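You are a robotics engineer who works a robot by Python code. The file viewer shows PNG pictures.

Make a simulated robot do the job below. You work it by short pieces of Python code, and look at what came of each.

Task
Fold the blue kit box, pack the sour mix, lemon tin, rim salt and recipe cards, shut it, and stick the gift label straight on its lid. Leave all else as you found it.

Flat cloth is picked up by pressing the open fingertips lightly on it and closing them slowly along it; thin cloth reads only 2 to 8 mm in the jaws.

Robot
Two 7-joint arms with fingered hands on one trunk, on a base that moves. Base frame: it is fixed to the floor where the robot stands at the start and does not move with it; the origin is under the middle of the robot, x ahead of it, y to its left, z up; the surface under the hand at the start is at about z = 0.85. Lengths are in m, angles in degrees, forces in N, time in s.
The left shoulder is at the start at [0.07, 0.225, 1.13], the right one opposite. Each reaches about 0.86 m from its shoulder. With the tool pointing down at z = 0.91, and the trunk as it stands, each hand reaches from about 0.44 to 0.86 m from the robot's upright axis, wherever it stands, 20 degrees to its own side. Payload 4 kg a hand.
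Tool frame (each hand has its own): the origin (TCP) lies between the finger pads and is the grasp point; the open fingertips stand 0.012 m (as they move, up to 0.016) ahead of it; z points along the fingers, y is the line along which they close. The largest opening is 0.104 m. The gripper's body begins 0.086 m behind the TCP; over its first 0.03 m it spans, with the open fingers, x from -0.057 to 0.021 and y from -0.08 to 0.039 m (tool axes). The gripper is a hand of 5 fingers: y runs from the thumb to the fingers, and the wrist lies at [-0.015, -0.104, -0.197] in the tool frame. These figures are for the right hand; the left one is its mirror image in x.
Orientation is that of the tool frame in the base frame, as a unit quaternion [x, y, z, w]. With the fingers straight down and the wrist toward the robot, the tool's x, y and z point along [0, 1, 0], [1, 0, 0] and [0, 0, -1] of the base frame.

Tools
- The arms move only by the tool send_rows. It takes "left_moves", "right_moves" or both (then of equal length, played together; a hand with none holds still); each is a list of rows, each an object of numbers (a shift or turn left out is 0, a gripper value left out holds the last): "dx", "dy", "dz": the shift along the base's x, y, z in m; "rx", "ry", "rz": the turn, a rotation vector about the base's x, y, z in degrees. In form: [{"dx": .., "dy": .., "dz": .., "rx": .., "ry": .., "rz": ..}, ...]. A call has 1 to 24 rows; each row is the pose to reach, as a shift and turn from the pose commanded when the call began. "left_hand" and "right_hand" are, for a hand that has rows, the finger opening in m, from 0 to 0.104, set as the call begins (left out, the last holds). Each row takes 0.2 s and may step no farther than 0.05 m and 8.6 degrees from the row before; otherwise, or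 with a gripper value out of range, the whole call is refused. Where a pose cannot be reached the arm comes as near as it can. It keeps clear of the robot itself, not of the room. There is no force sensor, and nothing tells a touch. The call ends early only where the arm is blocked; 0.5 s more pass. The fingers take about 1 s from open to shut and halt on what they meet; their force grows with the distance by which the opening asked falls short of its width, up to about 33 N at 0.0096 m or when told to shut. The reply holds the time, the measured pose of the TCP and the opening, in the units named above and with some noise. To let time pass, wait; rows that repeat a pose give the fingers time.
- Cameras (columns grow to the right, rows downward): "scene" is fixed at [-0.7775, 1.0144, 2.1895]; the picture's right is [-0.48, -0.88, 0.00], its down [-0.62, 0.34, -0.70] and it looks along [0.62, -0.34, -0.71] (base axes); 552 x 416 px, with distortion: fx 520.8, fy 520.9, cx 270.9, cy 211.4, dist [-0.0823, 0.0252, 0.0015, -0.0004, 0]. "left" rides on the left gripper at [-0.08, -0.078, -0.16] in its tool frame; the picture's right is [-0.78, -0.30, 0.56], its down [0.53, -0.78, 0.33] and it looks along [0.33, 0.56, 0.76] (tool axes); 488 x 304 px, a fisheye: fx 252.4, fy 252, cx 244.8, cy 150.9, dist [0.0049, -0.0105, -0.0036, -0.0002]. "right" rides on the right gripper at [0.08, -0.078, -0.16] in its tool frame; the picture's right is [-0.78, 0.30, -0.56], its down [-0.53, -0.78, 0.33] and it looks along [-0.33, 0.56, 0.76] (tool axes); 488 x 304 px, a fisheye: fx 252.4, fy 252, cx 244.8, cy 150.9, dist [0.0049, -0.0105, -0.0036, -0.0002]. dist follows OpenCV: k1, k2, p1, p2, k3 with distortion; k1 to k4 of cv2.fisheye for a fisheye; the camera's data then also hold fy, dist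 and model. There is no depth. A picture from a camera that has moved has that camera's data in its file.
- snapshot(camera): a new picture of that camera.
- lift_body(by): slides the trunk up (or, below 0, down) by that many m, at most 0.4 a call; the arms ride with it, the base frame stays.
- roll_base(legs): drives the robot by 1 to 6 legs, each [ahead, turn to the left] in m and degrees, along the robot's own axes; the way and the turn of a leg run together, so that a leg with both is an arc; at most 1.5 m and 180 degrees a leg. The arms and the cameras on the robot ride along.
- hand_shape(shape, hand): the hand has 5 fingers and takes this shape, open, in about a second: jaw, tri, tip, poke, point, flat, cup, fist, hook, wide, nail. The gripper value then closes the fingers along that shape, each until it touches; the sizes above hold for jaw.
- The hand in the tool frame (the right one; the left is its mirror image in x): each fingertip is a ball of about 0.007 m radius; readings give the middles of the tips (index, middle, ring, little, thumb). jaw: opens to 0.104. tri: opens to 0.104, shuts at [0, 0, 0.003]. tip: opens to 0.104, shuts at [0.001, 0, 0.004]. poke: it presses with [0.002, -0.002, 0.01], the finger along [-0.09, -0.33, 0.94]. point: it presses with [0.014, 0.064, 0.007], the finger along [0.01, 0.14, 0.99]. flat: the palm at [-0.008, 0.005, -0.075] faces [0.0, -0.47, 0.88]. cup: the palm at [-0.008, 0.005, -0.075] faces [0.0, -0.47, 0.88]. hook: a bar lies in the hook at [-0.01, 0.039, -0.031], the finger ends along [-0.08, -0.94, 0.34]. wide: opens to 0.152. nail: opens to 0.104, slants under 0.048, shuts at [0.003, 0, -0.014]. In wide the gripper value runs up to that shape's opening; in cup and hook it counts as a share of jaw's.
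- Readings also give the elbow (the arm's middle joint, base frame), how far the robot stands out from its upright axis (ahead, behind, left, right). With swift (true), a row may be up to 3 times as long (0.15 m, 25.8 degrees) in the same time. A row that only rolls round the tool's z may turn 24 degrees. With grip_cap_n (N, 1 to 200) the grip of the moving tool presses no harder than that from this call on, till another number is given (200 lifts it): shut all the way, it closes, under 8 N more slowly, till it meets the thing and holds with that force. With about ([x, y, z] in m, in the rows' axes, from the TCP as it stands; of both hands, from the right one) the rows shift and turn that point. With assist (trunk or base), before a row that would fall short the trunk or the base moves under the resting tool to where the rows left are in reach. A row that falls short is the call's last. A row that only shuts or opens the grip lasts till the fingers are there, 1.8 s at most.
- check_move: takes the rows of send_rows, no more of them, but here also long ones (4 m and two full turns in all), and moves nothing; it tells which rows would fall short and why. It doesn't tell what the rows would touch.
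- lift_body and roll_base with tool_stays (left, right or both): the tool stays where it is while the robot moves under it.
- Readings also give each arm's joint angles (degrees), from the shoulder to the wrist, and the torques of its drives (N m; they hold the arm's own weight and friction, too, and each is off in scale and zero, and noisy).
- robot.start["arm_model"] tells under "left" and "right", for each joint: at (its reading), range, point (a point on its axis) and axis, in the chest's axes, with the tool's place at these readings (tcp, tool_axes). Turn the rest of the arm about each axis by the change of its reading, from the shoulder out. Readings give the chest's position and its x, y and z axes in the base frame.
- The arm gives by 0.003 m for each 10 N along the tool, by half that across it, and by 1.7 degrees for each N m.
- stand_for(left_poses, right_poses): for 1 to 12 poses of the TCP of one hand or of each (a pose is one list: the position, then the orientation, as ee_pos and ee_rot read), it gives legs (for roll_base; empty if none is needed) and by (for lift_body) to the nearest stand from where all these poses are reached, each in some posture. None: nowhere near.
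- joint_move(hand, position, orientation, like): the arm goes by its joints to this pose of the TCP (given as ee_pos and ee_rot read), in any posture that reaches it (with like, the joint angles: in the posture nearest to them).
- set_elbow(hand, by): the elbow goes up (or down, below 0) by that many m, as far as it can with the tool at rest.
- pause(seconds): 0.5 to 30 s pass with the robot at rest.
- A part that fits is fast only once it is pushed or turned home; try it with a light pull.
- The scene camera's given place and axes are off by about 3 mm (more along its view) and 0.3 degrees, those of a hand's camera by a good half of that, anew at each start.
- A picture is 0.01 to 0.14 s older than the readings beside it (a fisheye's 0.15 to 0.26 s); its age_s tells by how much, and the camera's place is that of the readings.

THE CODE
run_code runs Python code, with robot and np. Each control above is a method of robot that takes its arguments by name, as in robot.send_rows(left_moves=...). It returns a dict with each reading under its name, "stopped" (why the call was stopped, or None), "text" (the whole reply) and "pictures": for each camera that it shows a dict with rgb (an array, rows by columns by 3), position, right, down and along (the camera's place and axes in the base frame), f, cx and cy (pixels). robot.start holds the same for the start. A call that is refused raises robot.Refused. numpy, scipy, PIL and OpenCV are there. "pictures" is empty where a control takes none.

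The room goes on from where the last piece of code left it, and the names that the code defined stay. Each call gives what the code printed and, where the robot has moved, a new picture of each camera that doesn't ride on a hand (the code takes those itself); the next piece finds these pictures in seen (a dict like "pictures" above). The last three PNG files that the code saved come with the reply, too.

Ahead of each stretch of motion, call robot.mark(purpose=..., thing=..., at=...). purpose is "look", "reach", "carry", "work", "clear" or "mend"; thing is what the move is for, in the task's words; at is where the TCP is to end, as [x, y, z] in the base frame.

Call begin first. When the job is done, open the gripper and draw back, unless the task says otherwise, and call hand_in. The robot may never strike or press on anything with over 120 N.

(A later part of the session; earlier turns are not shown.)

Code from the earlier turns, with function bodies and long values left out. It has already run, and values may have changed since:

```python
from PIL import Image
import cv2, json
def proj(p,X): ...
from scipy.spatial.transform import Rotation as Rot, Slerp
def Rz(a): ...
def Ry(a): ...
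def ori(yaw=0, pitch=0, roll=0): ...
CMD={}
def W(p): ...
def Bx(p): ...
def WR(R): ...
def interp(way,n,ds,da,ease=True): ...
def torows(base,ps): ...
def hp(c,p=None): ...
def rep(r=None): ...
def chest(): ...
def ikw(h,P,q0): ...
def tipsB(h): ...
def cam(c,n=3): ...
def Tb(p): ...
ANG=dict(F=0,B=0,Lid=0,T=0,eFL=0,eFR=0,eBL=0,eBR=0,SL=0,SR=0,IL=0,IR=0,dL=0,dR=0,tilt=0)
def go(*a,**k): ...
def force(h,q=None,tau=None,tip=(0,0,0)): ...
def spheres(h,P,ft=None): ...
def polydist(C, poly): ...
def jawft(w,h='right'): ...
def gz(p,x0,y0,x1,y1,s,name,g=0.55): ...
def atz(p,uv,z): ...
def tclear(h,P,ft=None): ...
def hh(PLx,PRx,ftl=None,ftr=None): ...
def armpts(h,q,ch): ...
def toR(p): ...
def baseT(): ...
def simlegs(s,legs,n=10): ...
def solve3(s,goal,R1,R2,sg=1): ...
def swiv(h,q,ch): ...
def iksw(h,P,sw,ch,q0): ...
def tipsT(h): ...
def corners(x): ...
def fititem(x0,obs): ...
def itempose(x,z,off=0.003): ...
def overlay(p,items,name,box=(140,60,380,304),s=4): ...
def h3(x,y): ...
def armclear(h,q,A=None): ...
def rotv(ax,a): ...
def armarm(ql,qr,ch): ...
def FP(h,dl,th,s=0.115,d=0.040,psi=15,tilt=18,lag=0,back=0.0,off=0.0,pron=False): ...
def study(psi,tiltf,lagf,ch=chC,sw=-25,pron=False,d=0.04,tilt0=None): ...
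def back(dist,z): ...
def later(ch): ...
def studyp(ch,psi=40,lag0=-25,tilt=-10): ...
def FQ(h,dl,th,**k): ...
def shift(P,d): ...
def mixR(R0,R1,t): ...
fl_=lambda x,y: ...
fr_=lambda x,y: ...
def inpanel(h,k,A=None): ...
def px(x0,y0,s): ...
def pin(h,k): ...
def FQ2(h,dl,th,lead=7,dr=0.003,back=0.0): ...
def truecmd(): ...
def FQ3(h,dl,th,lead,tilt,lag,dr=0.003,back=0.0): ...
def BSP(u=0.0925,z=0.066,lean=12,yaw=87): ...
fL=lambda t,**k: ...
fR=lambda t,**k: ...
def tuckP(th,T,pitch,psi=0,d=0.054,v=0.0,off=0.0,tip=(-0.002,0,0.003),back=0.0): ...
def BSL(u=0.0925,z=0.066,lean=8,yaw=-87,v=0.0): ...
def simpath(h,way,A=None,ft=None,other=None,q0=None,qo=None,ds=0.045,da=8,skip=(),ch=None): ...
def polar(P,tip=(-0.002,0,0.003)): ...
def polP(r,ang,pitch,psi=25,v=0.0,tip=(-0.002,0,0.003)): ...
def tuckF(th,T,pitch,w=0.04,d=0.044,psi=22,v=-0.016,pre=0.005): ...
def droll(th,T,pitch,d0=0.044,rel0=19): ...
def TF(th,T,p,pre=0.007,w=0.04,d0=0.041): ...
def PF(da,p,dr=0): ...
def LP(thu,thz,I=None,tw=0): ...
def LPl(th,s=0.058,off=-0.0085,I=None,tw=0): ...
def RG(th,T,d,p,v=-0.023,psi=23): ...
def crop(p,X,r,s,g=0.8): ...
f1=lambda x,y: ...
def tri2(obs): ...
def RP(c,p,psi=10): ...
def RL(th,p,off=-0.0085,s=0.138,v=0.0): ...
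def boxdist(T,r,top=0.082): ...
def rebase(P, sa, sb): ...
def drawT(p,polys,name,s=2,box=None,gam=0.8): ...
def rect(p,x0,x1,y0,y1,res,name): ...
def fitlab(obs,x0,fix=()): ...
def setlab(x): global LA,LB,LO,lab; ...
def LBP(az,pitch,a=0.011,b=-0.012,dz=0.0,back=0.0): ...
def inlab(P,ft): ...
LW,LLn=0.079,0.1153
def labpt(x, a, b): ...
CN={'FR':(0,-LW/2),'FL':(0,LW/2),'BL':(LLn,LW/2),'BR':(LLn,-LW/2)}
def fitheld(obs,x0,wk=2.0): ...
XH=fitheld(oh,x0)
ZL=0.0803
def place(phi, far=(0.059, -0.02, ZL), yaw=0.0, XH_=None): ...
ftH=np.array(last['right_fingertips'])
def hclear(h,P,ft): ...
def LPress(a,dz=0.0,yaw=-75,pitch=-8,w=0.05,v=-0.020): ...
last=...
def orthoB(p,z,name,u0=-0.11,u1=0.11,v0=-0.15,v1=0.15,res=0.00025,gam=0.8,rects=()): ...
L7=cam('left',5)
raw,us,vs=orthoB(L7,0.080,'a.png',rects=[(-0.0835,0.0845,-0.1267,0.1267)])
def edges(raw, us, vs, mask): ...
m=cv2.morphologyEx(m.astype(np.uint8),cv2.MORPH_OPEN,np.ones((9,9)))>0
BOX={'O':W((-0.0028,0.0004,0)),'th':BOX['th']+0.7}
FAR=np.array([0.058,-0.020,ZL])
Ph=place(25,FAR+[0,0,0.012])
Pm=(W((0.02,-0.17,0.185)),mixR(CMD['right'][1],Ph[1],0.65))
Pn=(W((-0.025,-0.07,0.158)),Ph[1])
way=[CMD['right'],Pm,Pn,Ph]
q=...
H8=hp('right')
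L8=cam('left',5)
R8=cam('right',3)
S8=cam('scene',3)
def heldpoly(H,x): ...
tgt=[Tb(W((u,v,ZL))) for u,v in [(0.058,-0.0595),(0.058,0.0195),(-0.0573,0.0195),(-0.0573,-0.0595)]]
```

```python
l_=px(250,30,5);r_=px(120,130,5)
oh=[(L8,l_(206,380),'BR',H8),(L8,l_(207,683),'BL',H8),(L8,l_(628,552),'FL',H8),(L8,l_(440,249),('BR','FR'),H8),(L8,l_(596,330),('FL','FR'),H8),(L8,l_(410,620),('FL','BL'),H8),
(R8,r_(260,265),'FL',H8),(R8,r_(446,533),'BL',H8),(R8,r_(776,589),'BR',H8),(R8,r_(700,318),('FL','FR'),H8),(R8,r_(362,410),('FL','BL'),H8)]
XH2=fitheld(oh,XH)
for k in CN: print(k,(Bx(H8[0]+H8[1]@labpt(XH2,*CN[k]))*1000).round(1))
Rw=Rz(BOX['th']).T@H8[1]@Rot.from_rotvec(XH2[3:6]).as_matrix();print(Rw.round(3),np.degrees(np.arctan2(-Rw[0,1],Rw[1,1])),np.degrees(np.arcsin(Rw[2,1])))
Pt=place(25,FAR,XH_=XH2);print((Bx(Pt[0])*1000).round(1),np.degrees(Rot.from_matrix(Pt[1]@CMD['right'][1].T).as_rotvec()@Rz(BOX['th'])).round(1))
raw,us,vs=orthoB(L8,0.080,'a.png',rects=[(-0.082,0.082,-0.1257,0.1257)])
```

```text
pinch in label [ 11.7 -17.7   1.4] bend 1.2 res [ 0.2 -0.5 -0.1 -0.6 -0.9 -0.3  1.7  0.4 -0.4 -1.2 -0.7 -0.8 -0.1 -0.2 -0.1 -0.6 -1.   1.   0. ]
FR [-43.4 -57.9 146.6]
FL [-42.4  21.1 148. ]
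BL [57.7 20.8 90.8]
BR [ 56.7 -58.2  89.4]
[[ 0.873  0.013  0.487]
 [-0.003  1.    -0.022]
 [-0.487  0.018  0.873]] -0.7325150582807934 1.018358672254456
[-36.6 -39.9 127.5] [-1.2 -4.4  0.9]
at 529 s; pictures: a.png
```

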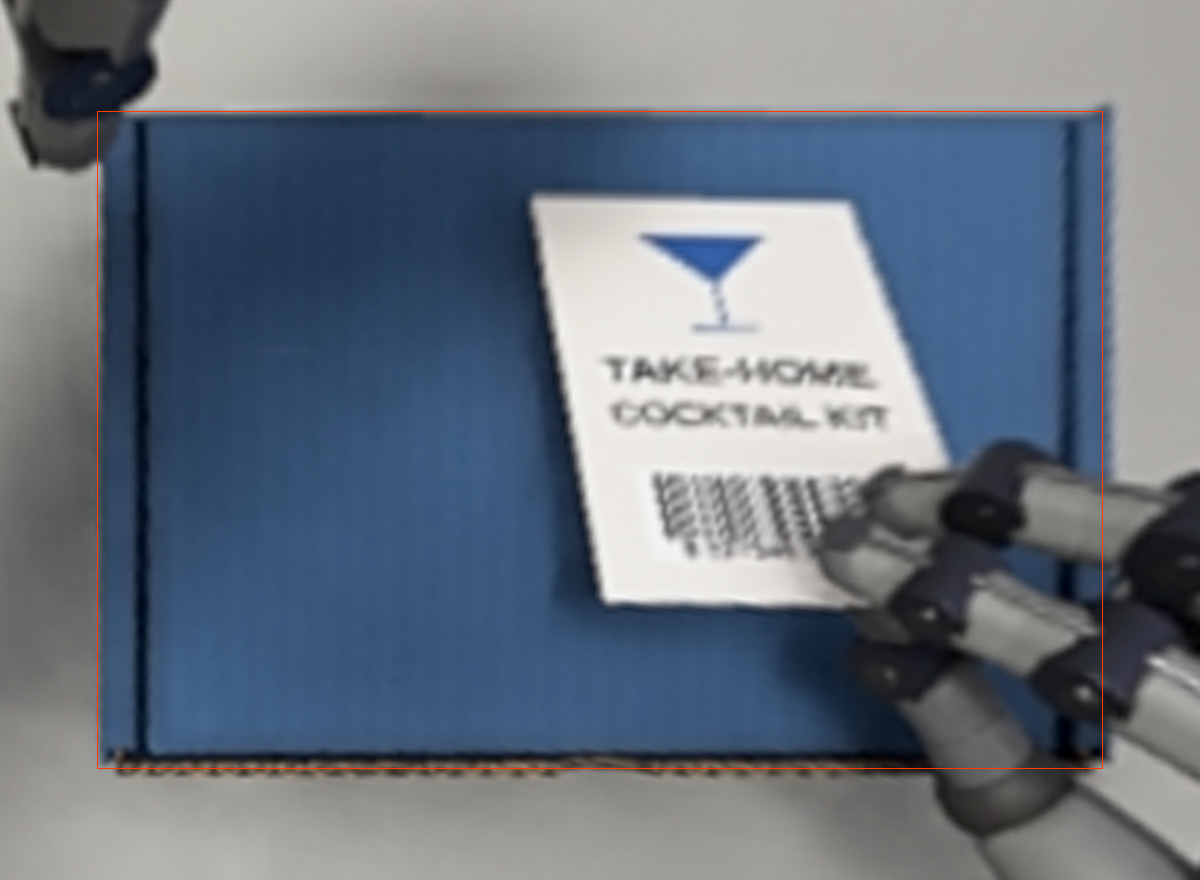

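```python
PIN=np.array([0,-0.0005,0.003]);Rl2=Rot.from_rotvec(XH2[3:6]).as_matrix()
def lay(phi,u,h,v=None):
    R=WR(Ry(phi))@Rl2.T;return (W((u,vpin if v is None else v,ZL+h))-R@PIN,R)
Pt=place(29.3,FAR+[0,0,0.001],XH_=XH2);pb=Bx(Pt[0]+Pt[1]@PIN);vpin=pb[1];print(pb*1000)
Pf=lay(38,-0.0345,0.041);print(hclear('right',Pf,ftH),hclear('right',Pt,ftH),tclear('right',Pf,ftH))
ftL=jawft(0.05,'left');Plh=LPress(0.098,dz=0.03);Plp=LPress(0.098,dz=-0.002)
print(np.array([Bx(Plp[0]+Plp[1]@t) for t in ftL]).round(4)*1000,hh(Plp,Pf,ftL,ftH),hh(Plh,Pt,ftL,ftH))
go(left=Plh,right=[Pt,Pf],check=True,ds=0.012,da=3);
```

```text
[-31.0525 -37.687  134.2626]
[(14, 'tMCP'), (23, 'flange'), (28, 'thenar')] [(15, 'tMCP'), (19, 'flange'), (27, 'thenar')] ('wrist', 67)
[[ 33.8 -22.2  85.5]
 [ 50.2 -17.8  85.1]
 [ 66.5 -15.   88.9]
 [ 81.5 -12.8 104.2]
 [ 23.   41.4  95.6]] (50, 'iPIP', 'middle') (47, 'index', 'middle')
9 rows; every row is in reach
left fingertips at the last pose, as now bent (base frame): [[0.312, 0.086, 0.965], [0.325, 0.096, 0.965], [0.339, 0.106, 0.968], [0.352, 0.114, 0.985], [0.254, 0.175, 0.981]]
right fingertips at the last pose, as now bent (base frame): [[0.238, 0.07, 0.979], [0.25, 0.061, 0.972], [0.236, -0.009, 0.981], [0.244, -0.018, 0.977], [0.238, 0.062, 0.967]]
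at 529 s; pictures: scene
```

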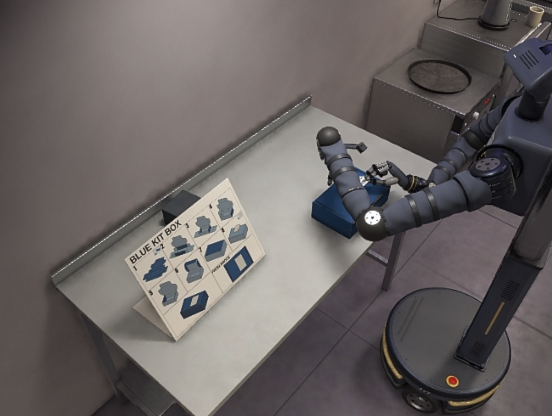

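```python
robot.mark(purpose='carry',thing='gift label',at=[float(x) for x in Pf[0]])
go(left=Plh,right=[Pt,Pf],lw=0.05,ds=0.012,da=3)
H9=hp('right');L9=cam('left',5);R9=cam('right',3)
tgt=[Tb(W((u,v,ZL))) for u,v in [(0.058,-0.0595),(0.058,0.0195),(-0.0573,0.0195),(-0.0573,-0.0595)]]
drawT(R9,[tgt],'R.png',5,(120,110,330,304));drawT(L9,[tgt],'L.png',3,(150,0,488,304))
raw,us,vs=orthoB(L9,0.080,'a.png',rects=[(-0.082,0.082,-0.1257,0.1257),(-0.0573,0.058,-0.0595,0.0195)])
```

```text
left box [ 30.8   9.  126.4] ypr [-74.9  -8.2  -0.2] err [-0.7 -0.4  0.9] 0.3deg w 0.0496 jaw q [ 58  35 -62  92 -99  75 144] elb [-221.  271.  299.]
right box [-38.2 -40.5 123.4] ypr [38.  65.8 27.6] err [-2.2 -0.6  0.6] 0.2deg w 0.0 tri q [ 24  25 -84 104 -81 -59 134] elb [-230. -486.  159.]
at 531 s; pictures: scene, R.png, L.png, a.png
```

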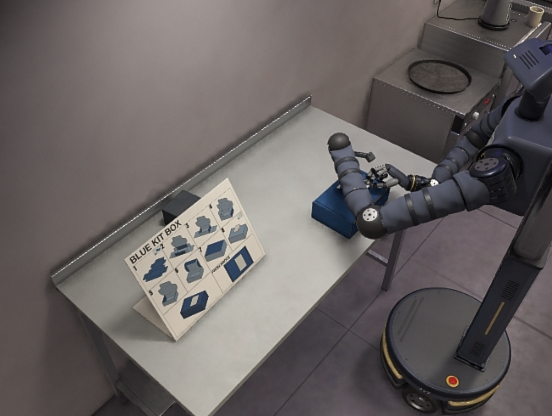

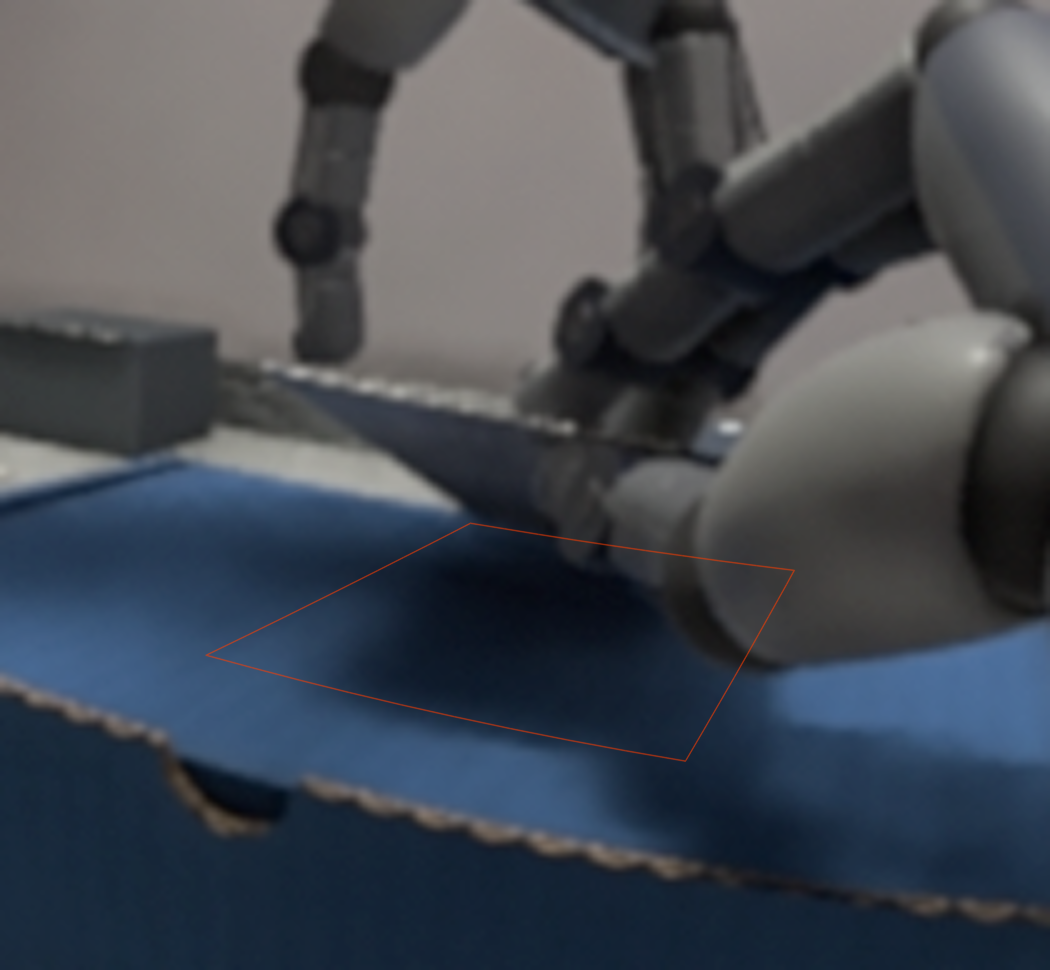

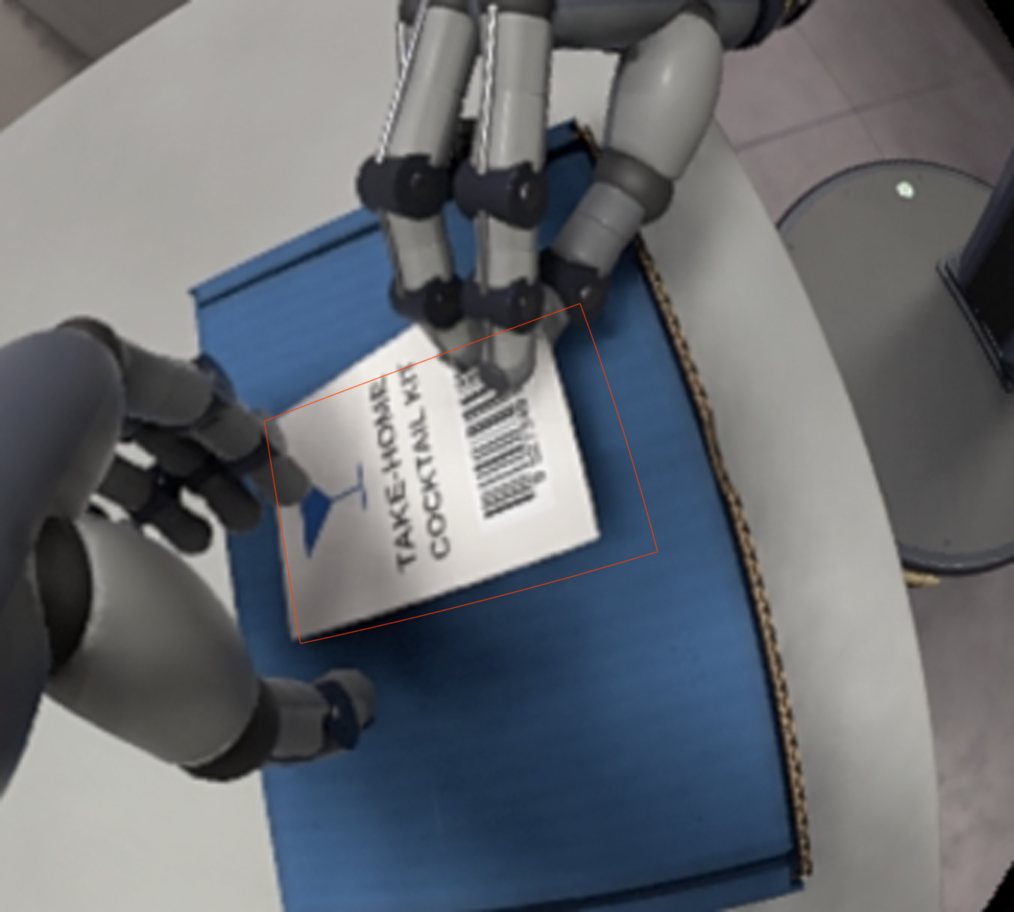

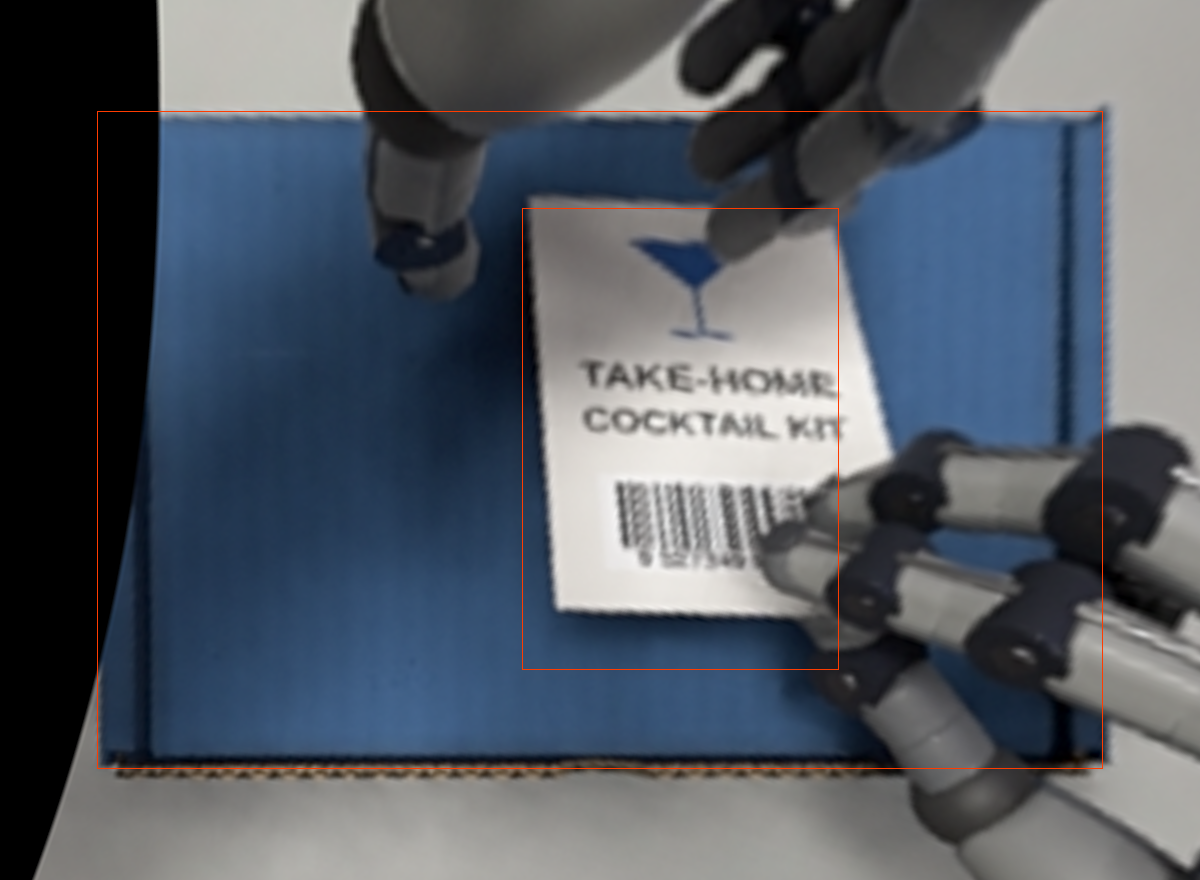

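```python
gz(L9,230,90,370,230,7,'a.png',0.8);gz(R9,160,170,290,240,8,'b.png',0.4)
print(Bx(L9['position']),Bx(R9['position']))
```

```text
[-0.0607  0.0429  0.2976] [-0.2231 -0.089   0.1545]
at 531 s; pictures: a.png, b.png
```

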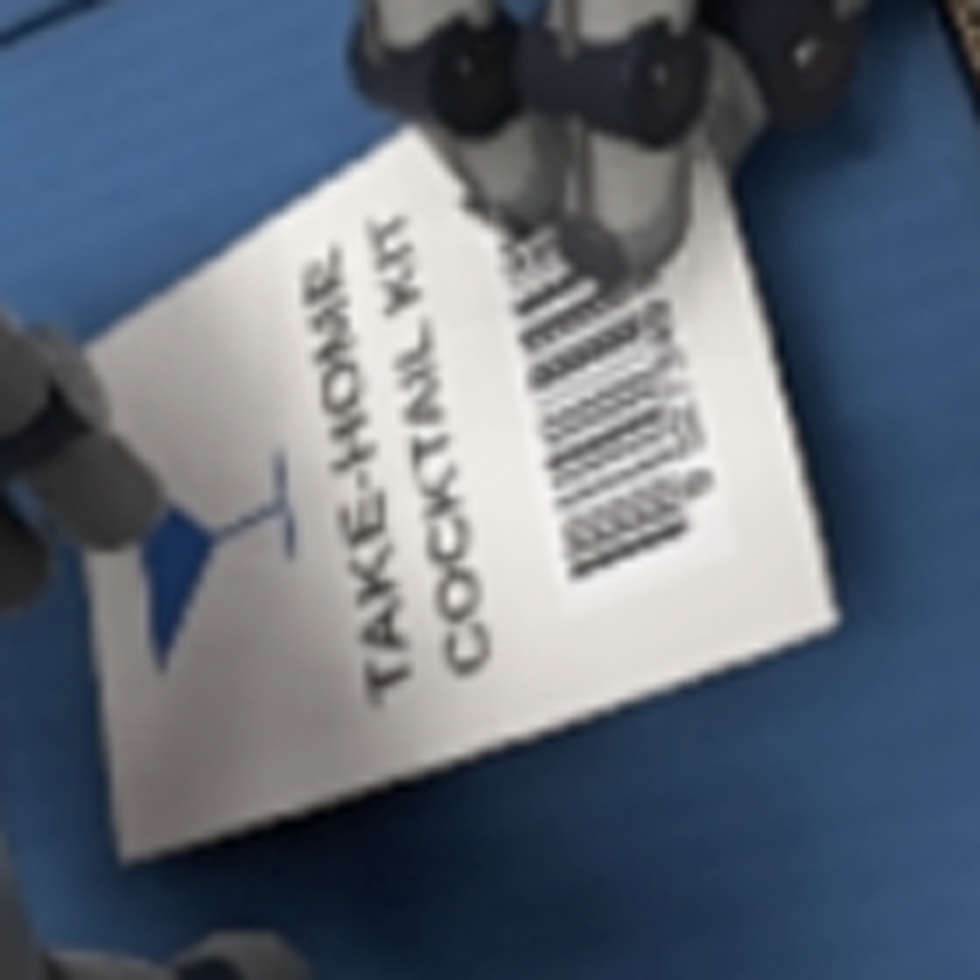

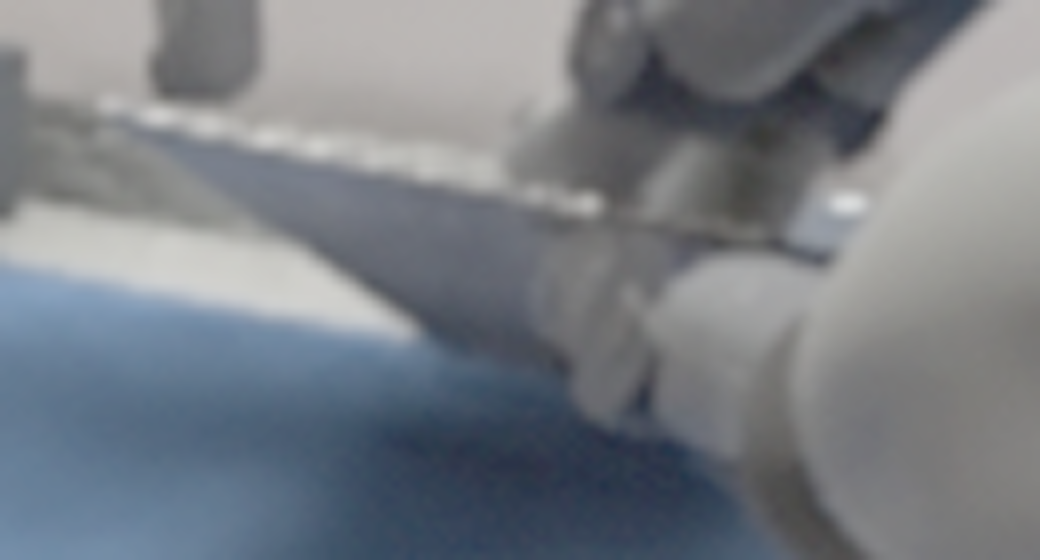

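```python
l_=px(230,90,7);r_=px(160,170,8)
oh=[(L9,l_(117,866),'BL',H9),(L9,l_(842,623),'FL',H9),(L9,l_(84,560),('BL','BR'),H9),(L9,l_(90,346),('BR','FR'),H9),(L9,l_(408,126),('BR','FR'),H9),(L9,l_(250,233),('BR','FR'),H9),(L9,l_(730,180),('FL','FR'),H9),(L9,l_(480,752),('FL','BL'),H9),
(R9,r_(100,103),'FL',H9),(R9,r_(432,343),('FL','BL'),H9),(R9,r_(300,243),('FL','BL'),H9),(R9,r_(590,211),('FL','FR'),H9),(R9,r_(770,244),('FL','FR'),H9),(R9,r_(555,376),('BL','BR'),H9)]
XH3=fitheld(oh,XH2,wk=0.2)
for k in CN: print(k,(Bx(H9[0]+H9[1]@labpt(XH3,*CN[k]))*1000).round(1))
Rw=Rz(BOX['th']).T@H9[1]@Rot.from_rotvec(XH3[3:6]).as_matrix();print(Rw.round(3),np.degrees(np.arctan2(-Rw[0,1],Rw[1,1])),np.degrees(np.arcsin(Rw[2,1])))
for uv in [(117,866),(100,720),(84,560)]: print(atz(L9,l_(*uv),0.0803))
```

```text
pinch in label [ 10.9 -16.9   2.4] bend -0.9 res [ 0.9  0.5 -0.4  0.  -0.9  0.6  0.9  0.5  0.9  0.3 -0.6 -0.7  0.6 -0.5  0.  -0.5  0.7  1.7 -0. ]
FR [-48.1 -60.8 122.5]
FL [-46.4  18.  128.2]
BL [59.4 19.1 82.4]
BR [ 57.7 -59.7  76.7]
[[ 0.914  0.021  0.404]
 [ 0.01   0.997 -0.075]
 [-0.405  0.072  0.912]] -1.2125081911704736 4.149352566492552
[61.4 18.2 80.3]
[60.4 -2.9 80.3]
[ 58.8 -26.5  80.3]
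at 531 s; pictures: none, as the robot has not moved
```

```python
Plp=LPress(0.098,dz=-0.0045);Pf2=lay(37,-0.0335,0.037,vpin+0.0005);print(hclear('right',Pf2,ftH))
robot.mark(purpose='work',thing='gift label',at=[float(x) for x in Plp[0]])
go(left=Plp,right=Pf2,ds=0.009)
print(tipsB('left'),force('left'))
L10=cam('left',5);R10=cam('right',3)
drawT(R10,[tgt],'R.png',5,(120,110,330,304));drawT(L10,[tgt],'L.png',3,(150,0,488,304))
raw,us,vs=orthoB(L10,0.080,'a.png',rects=[(-0.082,0.082,-0.1257,0.1257),(-0.0573,0.058,-0.0595,0.0195)])
```

```text
[(9, 'tMCP'), (19, 'flange'), (23, 'thenar')]
left box [ 33.2   4.7 104.8] ypr [-74.8  -6.5   0.1] err [ 1.7 -4.7 13.9] 1.5deg w 0.0492 jaw q [ 56  35 -62  90 -99  72 142] elb [-223.  267.  287.]
right box [-38.6 -39.5 117.2] ypr [38.3 66.4 26.9] err [-3.6 -0.2 -1.6] 0.4deg w 0.0 tri q [ 24  25 -84 103 -82 -59 135] elb [-229. -486.  156.]
[[ 35.1 -24.6  98. ]
 [ 51.9 -22.4  97.9]
 [ 69.  -20.2  99.5]
 [ 82.9 -18.7 113.4]
 [ 24.4  36.5 105.8]] [  0.4   1.9 -22.8]
at 532 s; pictures: scene, R.png, L.png, a.png
```

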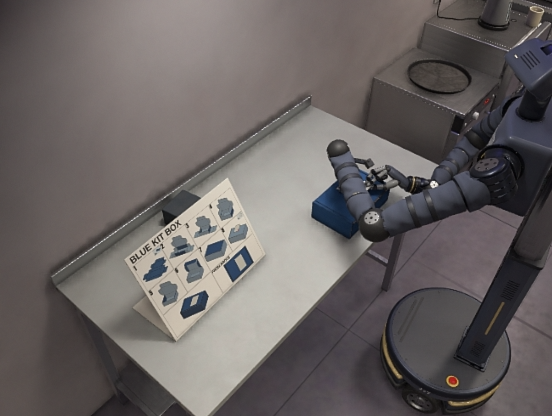

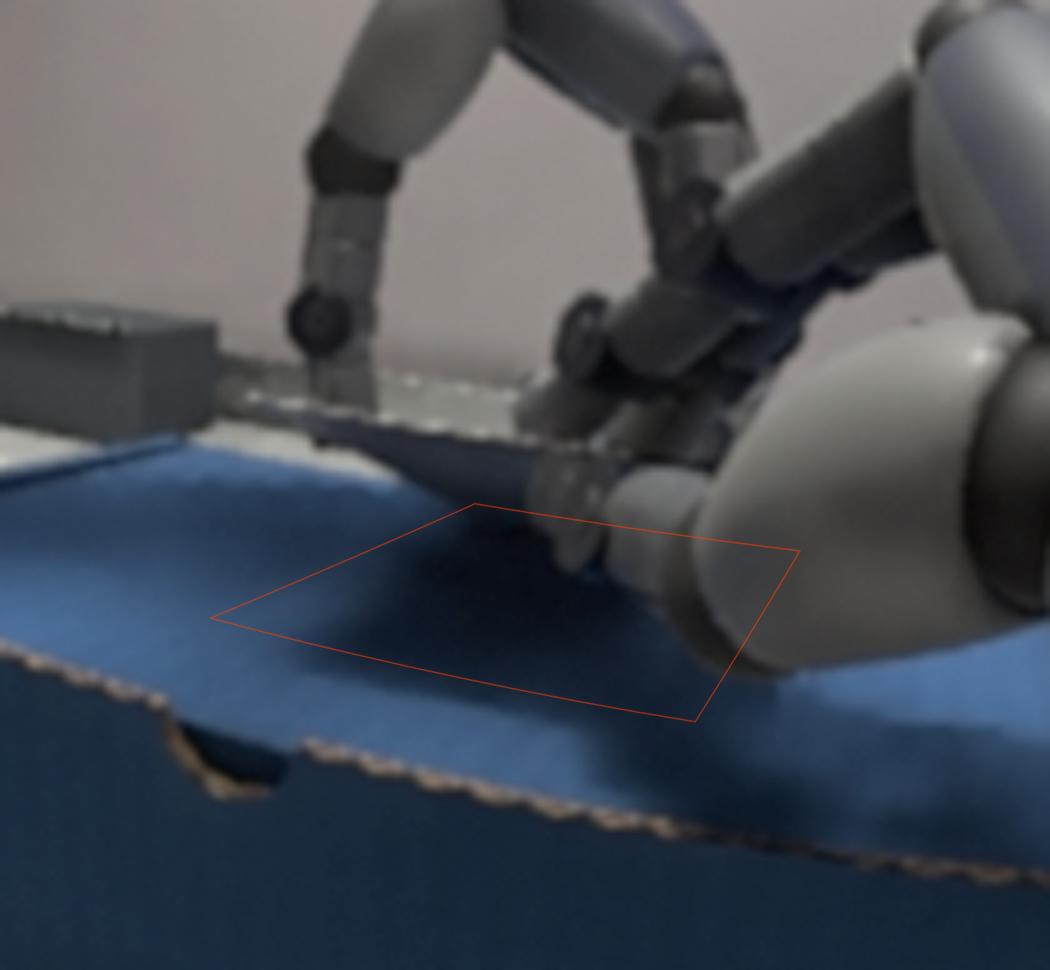

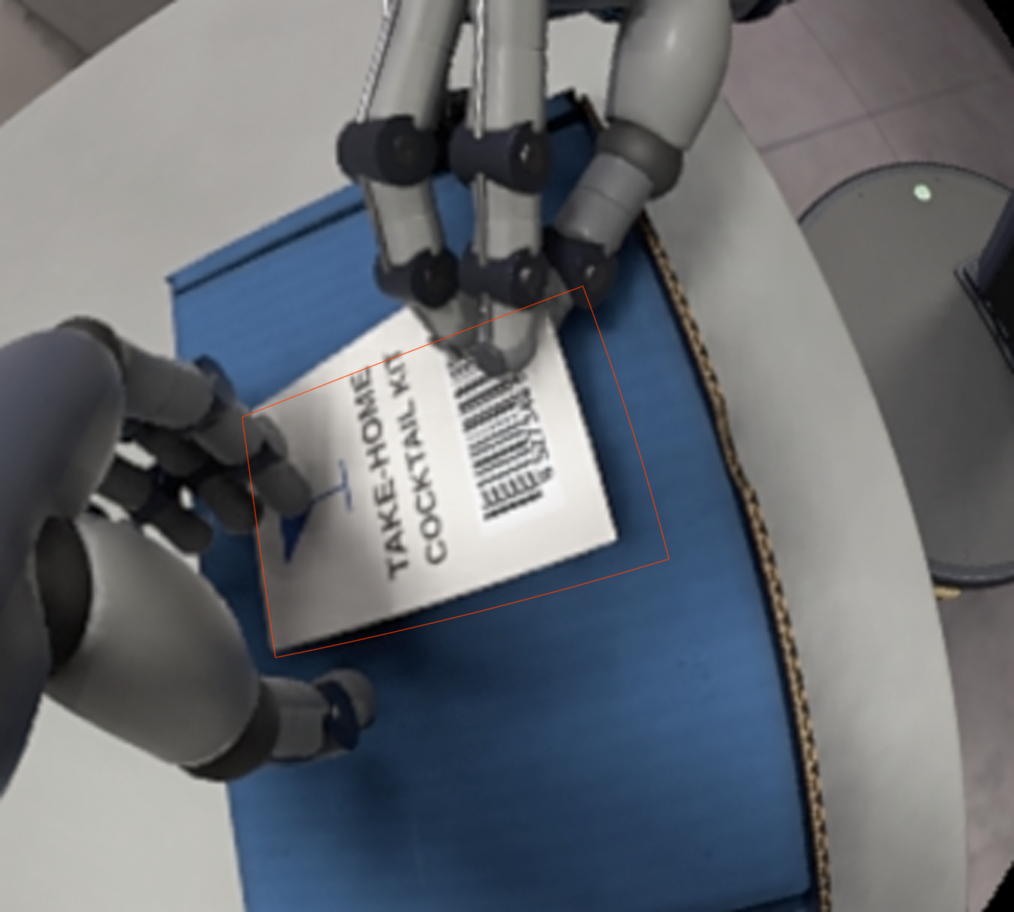

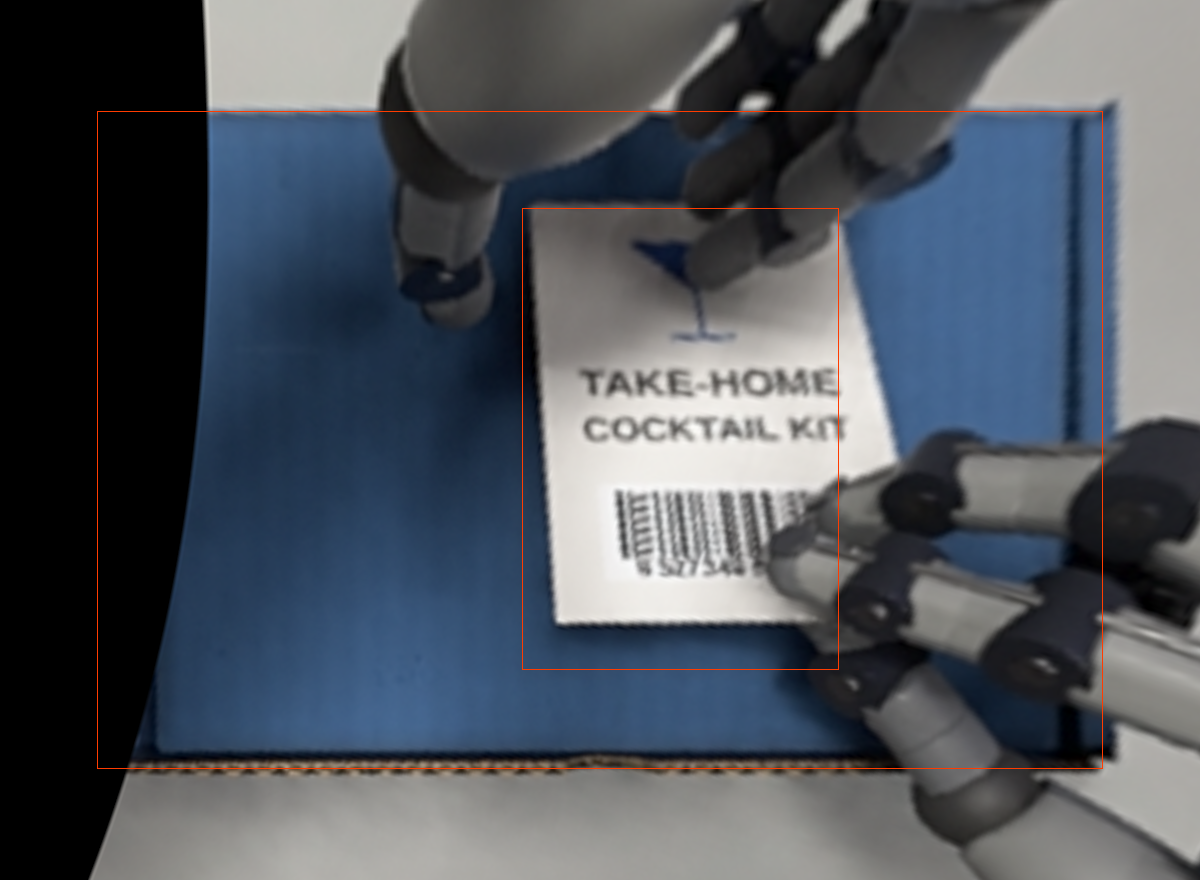

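```python
P0=CMD['right'];pl=[shift(P0,d) for d in [(-0.003,0,-0.001),(-0.009,0,-0.002),(-0.016,0,-0.003),(-0.023,0,-0.003),(-0.031,0,-0.001),(-0.040,0,0.004)]]
ftO=ftH.copy();ftO[:2,1]=0.015;ftO[4,1]=-0.016
print([hclear('right',P,ftO)[0] for P in pl])
robot.mark(purpose='clear',thing='gift label',at=[float(x) for x in pl[-1][0]])
last=robot.send_rows(right_moves=torows(CMD['right'],pl),right_hand=0.016,grip_cap_n=200);CMD['right']=pl[-1]
print(last['stopped']);rep();print(tipsB('left'),force('left'),tipsB('right'))
L11=cam('left',5);R11=cam('right',3)
drawT(R11,[tgt],'R.png',5,(120,110,330,304));drawT(L11,[tgt],'L.png',3,(150,0,488,304))
raw,us,vs=orthoB(L11,0.080,'a.png',rects=[(-0.082,0.082,-0.1257,0.1257),(-0.0573,0.058,-0.0595,0.0195)])
```

```text
[(10, 'tMCP'), (14, 'tMCP'), (13, 'thumb'), (13, 'thumb'), (15, 'thumb'), (20, 'thumb')]
None
left box [32.1  6.2 97.3] ypr [-74.9  -7.2  -0.2] err [ 0.5 -3.2  6.3] 0.8deg w 0.0502 jaw q [  56   35  -62   90 -100   72  142] elb [-227.  265.  287.]
right box [-75.5 -39.  124.9] ypr [38.1 66.8 26.9] err [-0.4  0.4  2.2] 0.2deg w 0.0155 tri q [ 21  25 -85 107 -85 -61 131] elb [-250. -488.  151.]
[[ 34.7 -26.   89.8]
 [ 50.7 -20.9  89.9]
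 [ 67.8 -18.6  91.5]
 [ 81.8 -17.3 105.2]
 [ 23.3  38.   98.6]] [  1.    1.9 -11.8] [[ -69.8  -31.8  139.5]
 [ -59.9  -42.9  132.7]
 [ -98.4  -94.   126.9]
 [ -98.7 -106.8  123.8]
 [ -82.7  -35.5  111. ]]
at 535 s; pictures: scene, R.png, L.png, a.png
```

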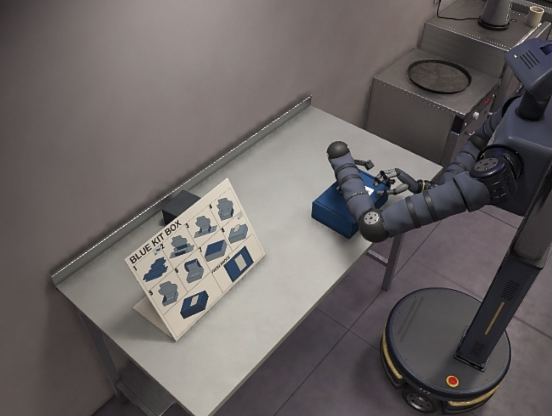

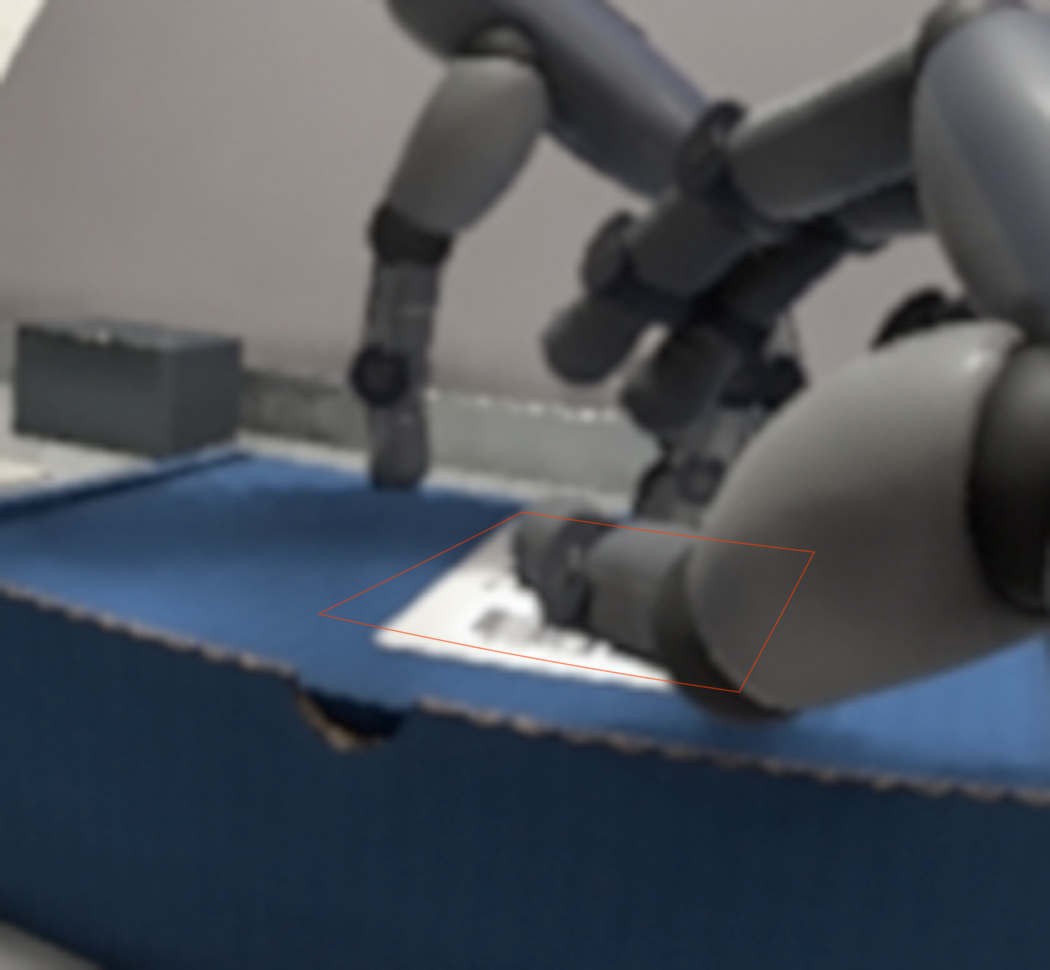

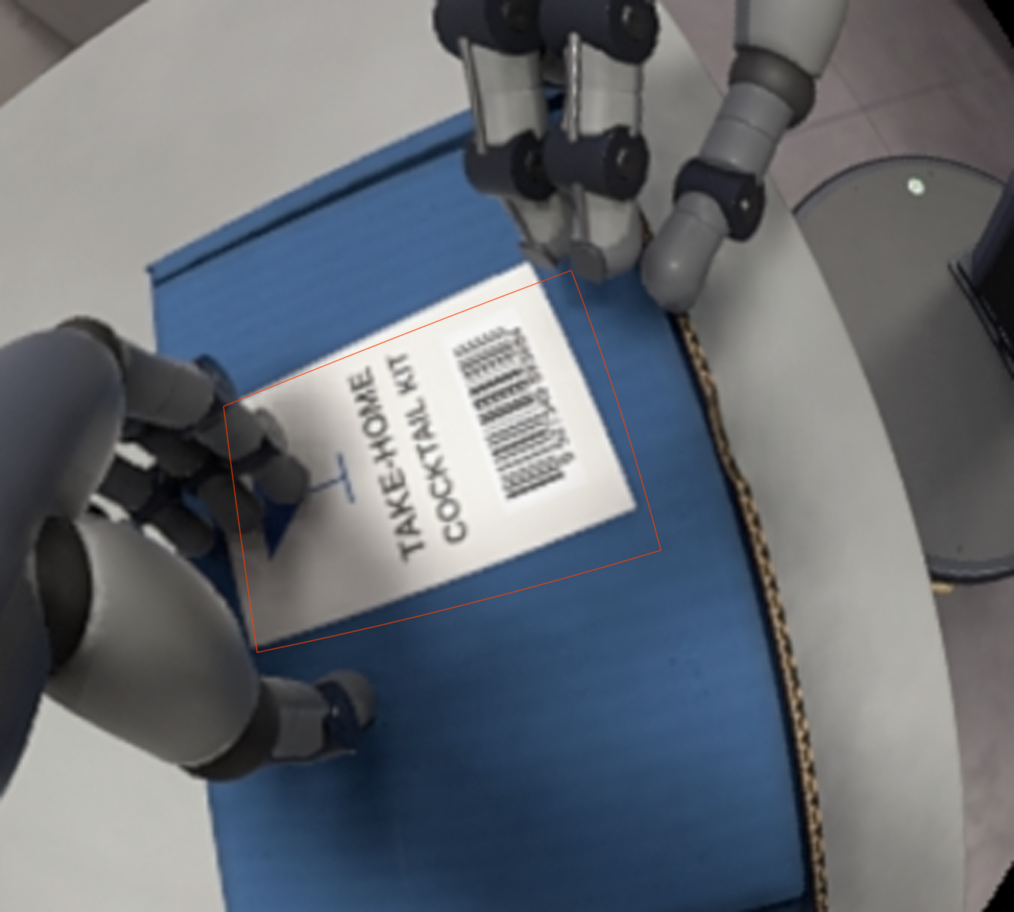

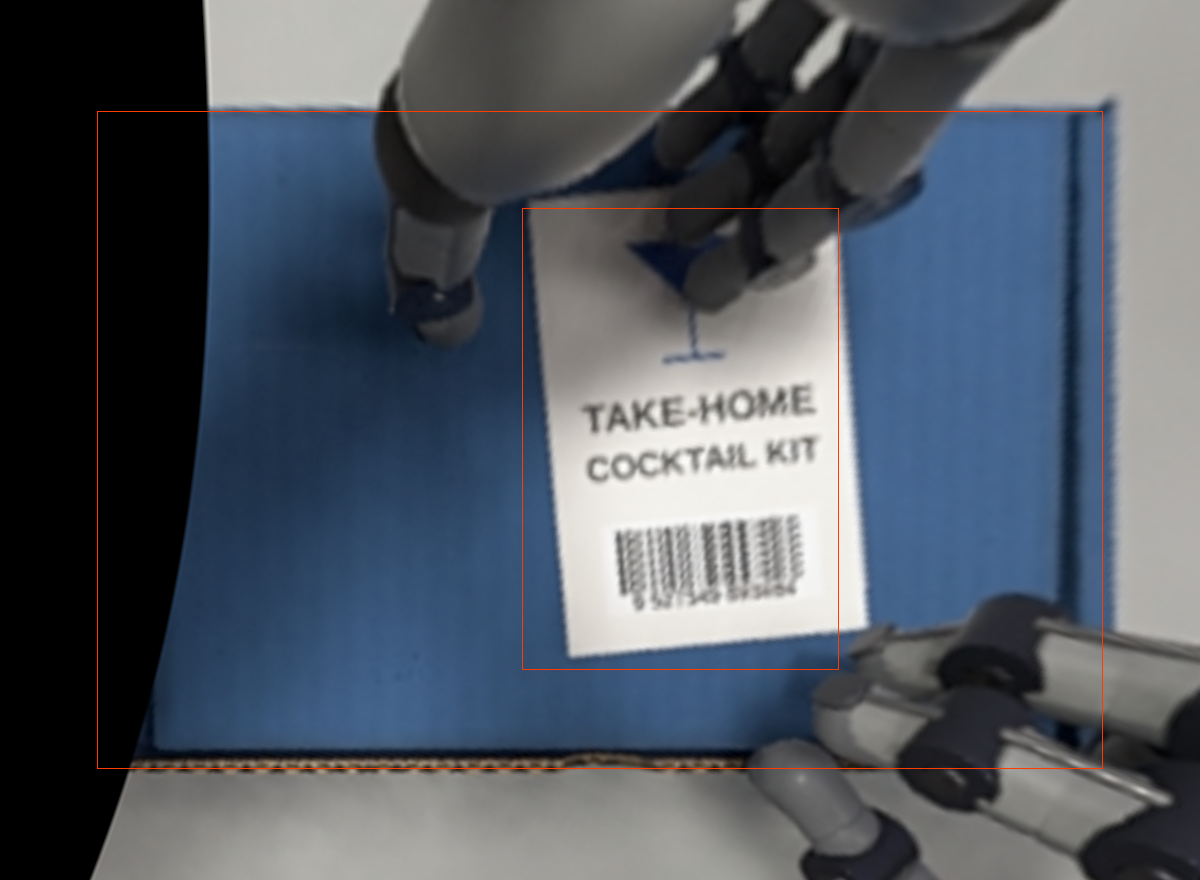

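```python
from scipy.ndimage import map_coordinates, gaussian_filter1d
def edgeline(p,z,A,B,half=0.004,n=25,ch=None,mode='step'):
    # sub-pixel line fit of an edge near the segment A-B (box frame u,v) in the plane z
    A=np.array(A,float);B=np.array(B,float);d=(B-A)/np.linalg.norm(B-A);nn=np.array([-d[1],d[0]]);ts=np.linspace(-half,half,81);pts=[]
    g=p['rgb'].astype(float);g=g.mean(2) if ch is None else g[...,ch]
    for t in np.linspace(0,1,n):
        X=A+(B-A)*t+ts[:,None]*nn;Xw=BOX['O']+np.c_[X,np.full(len(X),z)]@Rz(BOX['th']).T;uv=proj(p,Xw)
        pr=map_coordinates(g,[uv[:,1],uv[:,0]],order=3,mode='nearest')
        s=np.abs(gaussian_filter1d(pr,3,order=1)) if mode=='step' else -gaussian_filter1d(pr,3)
        pts.append(X[np.argmax(s)])
    pts=np.array(pts);x=(pts-A)@d;y=(pts-A)@nn;w=np.ones(n,bool)
    for it in range(3): c=np.polyfit(x[w],y[w],1);e=y-np.polyval(c,x);w=np.abs(e)<max(3*np.median(np.abs(e)),0.0002)
    ang=np.degrees(np.arctan2(d[1],d[0])+np.arctan(c[0]));mid=A+d*x.mean()+nn*np.polyval(c,x.mean())
    return round((ang+45)%90-45,2),(mid*1000).round(1),round(1000*np.std(e[w]),2)
o2b=lambda x,y:(0.11-y*0.00025,0.15-x*0.00025)
z=0.080
for nm,a,b,md in [('label left',(532,240),(567,640),'step'),('label right',(843,260),(867,610),'step'),('label near',(585,657),(840,630),'step'),('box far L',(220,108),(400,108),'step'),('box far R',(970,108),(1060,107),'step'),('gap right',(1074,130),(1068,590),'dark'),('box right',(1116,120),(1112,620),'step'),('lid near',(170,749),(740,751),'step')]:
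    print(nm,edgeline(L11,z,o2b(*a),o2b(*b),mode=md,half=0.003))
```

```text
label left (np.float64(5.13), array([-0. , 12.7]), np.float64(0.09))
label right (np.float64(4.61), array([  1.2, -63.2]), np.float64(0.14))
label near (np.float64(5.49), array([-50.7, -28.1]), np.float64(0.07))
box far L (np.float64(-0.2), array([83.2, 72.5]), np.float64(0.28))
box far R (np.float64(-0.01), array([  83.2, -103.7]), np.float64(0.18))
gap right (np.float64(-0.82), array([  20. , -117.7]), np.float64(0.09))
box right (np.float64(-0.15), array([  17.5, -128.6]), np.float64(0.19))
lid near (np.float64(0.08), array([-79.8,  36.3]), np.float64(0.09))
at 535 s; pictures: none, as the robot has not moved
```

```python
wR=0.08;ftR3=ftH.copy();ftR3[0]=[0.009,0.0465,0.0035];ftR3[1]=[-0.009,0.047,0.004];ftR3[4]=[0,-0.047,0.002];tip3=ftR3[:2].mean(0)
def R3(u,v,dz,yaw=15,pitch=33):
    R=WR(ori(yaw,pitch,0));return (W((u,v,0.0795+0.007+dz))-R@tip3,R)
Ph=R3(-0.040,-0.028,0.02);Pp=R3(-0.040,-0.028,-0.003)
Pm=(W((-0.098,-0.042,0.118)),mixR(CMD['right'][1],Ph[1],0.4))
q=np.array(last['right_joint angles'])
for P in interp([CMD['right'],Pm,Ph,Pp],9,0.02,7):
    q,e,_=ikw('right',P,q);print((Bx(P[0])*1000).round(),q.round().astype(int),round(e*1000),hclear('right',P,ftR3),tclear('right',P,ftR3),hh(CMD['left'],P,None,ftR3))
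```

```text
[-81. -40. 121.] [ 20  24 -85 110 -79 -62 122] 0 [(16, 'thumb'), (48, 'little'), (52, 'ring')] ('thumb', 75) (61, 'iMCP', 'middle')
[-88. -41. 120.] [ 19  24 -84 113 -73 -64 113] 0 [(24, 'thumb'), (57, 'little'), (59, 'ring')] ('thumb', 74) (67, 'iMCP', 'middle')
[-96. -42. 118.] [ 18  22 -84 116 -67 -67 103] 0 [(33, 'thumb'), (60, 'middle'), (64, 'lPIP')] ('thumb', 74) (74, 'iMCP', 'middle')
[-95. -41. 112.] [ 18  20 -83 117 -61 -70  94] 0 [(34, 'thumb'), (51, 'middle'), (56, 'index')] ('thumb', 69) (72, 'iMCP', 'middle')
[-90. -41. 103.] [ 18  17 -82 116 -55 -75  86] 0 [(31, 'thumb'), (41, 'middle'), (44, 'index')] ('thumb', 62) (69, 'iMCP', 'middle')
[-85. -40.  94.] [ 19  14 -81 115 -50 -79  79] 0 [(28, 'thumb'), (30, 'middle'), (32, 'index')] ('thumb', 56) (68, 'iMCP', 'middle')
[-81. -39.  87.] [ 20  11 -80 113 -46 -83  73] 0 [(21, 'index'), (21, 'middle'), (26, 'thumb')] ('thumb', 51) (63, 'index', 'middle')
[-80. -39.  75.] [ 19  10 -80 111 -46 -83  73] 0 [(8, 'index'), (8, 'middle'), (25, 'thumb')] ('thumb', 40) (58, 'index', 'middle')
[-80. -39.  61.] [ 19  11 -80 109 -47 -82  75] 0 [(-6, 'middle'), (-5, 'index'), (25, 'thumb')] ('thumb', 26) (57, 'index', 'middle')
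at 535 s; pictures: none, as the robot has not moved
```

```python
Pp=R3(-0.040,-0.028,-0.0035)
robot.mark(purpose='work',thing='gift label',at=[float(x) for x in Pp[0]])
pr=interp([CMD['right'],Pm,Ph],6,0.02,8.5,ease=False)+interp([Ph,Pp],3,0.01,8,ease=False)
Pl2=shift(CMD['left'],(0,0,0.004));pll=[CMD['left']]*6+interp([CMD['left'],Pl2],3,0.01,8,ease=False)
print(max(np.degrees(Rot.from_matrix(b[1]@a[1].T).magnitude()) for a,b in zip([CMD['right']]+pr,pr)))
try:
    last=robot.send_rows(left_moves=torows(CMD['left'],pll),right_moves=torows(CMD['right'],pr),right_hand=wR)
except robot.Refused as e:
    print(e);pr=interp([CMD['right'],Pm,Ph],7,0.02,8.5,ease=False)+pr[6:];pll=[CMD['left']]+pll
    last=robot.send_rows(left_moves=torows(CMD['left'],pll),right_moves=torows(CMD['right'],pr),right_hand=wR)
CMD['left']=pll[-1];CMD['right']=pr[-1];print(last['stopped'],'reach' in last['text']);rep()
print(tipsB('left')[:3],force('left'),tipsB('right')[[0,1,4]],force('right'))
L12=cam('left',5);R12=cam('right',3)
drawT(R12,[tgt],'R.png',4,(100,90,350,304))
raw,us,vs=orthoB(L12,0.080,'a.png',rects=[(-0.082,0.082,-0.1257,0.1257),(-0.0573,0.058,-0.0595,0.0195)])
```

```text
7.4354325276876025
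None False
left box [31.   7.  97.6] ypr [-74.9  -7.8   0. ] err [-0.5 -2.4  2.7] 0.3deg w 0.0494 jaw q [  56   35  -62   90 -100   72  142] elb [-229.  267.  286.]
right box [-80.5 -39.   62.8] ypr [15.  33.3 -0.2] err [-0.6 -0.4  2.1] 0.3deg w 0.0827 tri q [ 18  11 -80 109 -48 -81  74] elb [-262. -410.  124.]
[[ 33.9 -24.3  89.1]
 [ 49.8 -19.8  88.7]
 [ 66.7 -17.8  91.6]] [-0.1  0.7 -5.8] [[ -41.1  -20.4   86.6]
 [ -37.6  -35.8   85.8]
 [-117.7  -49.7   33.6]] [ 3.8  1.  -3.4]
at 537 s; pictures: scene, R.png, a.png
```

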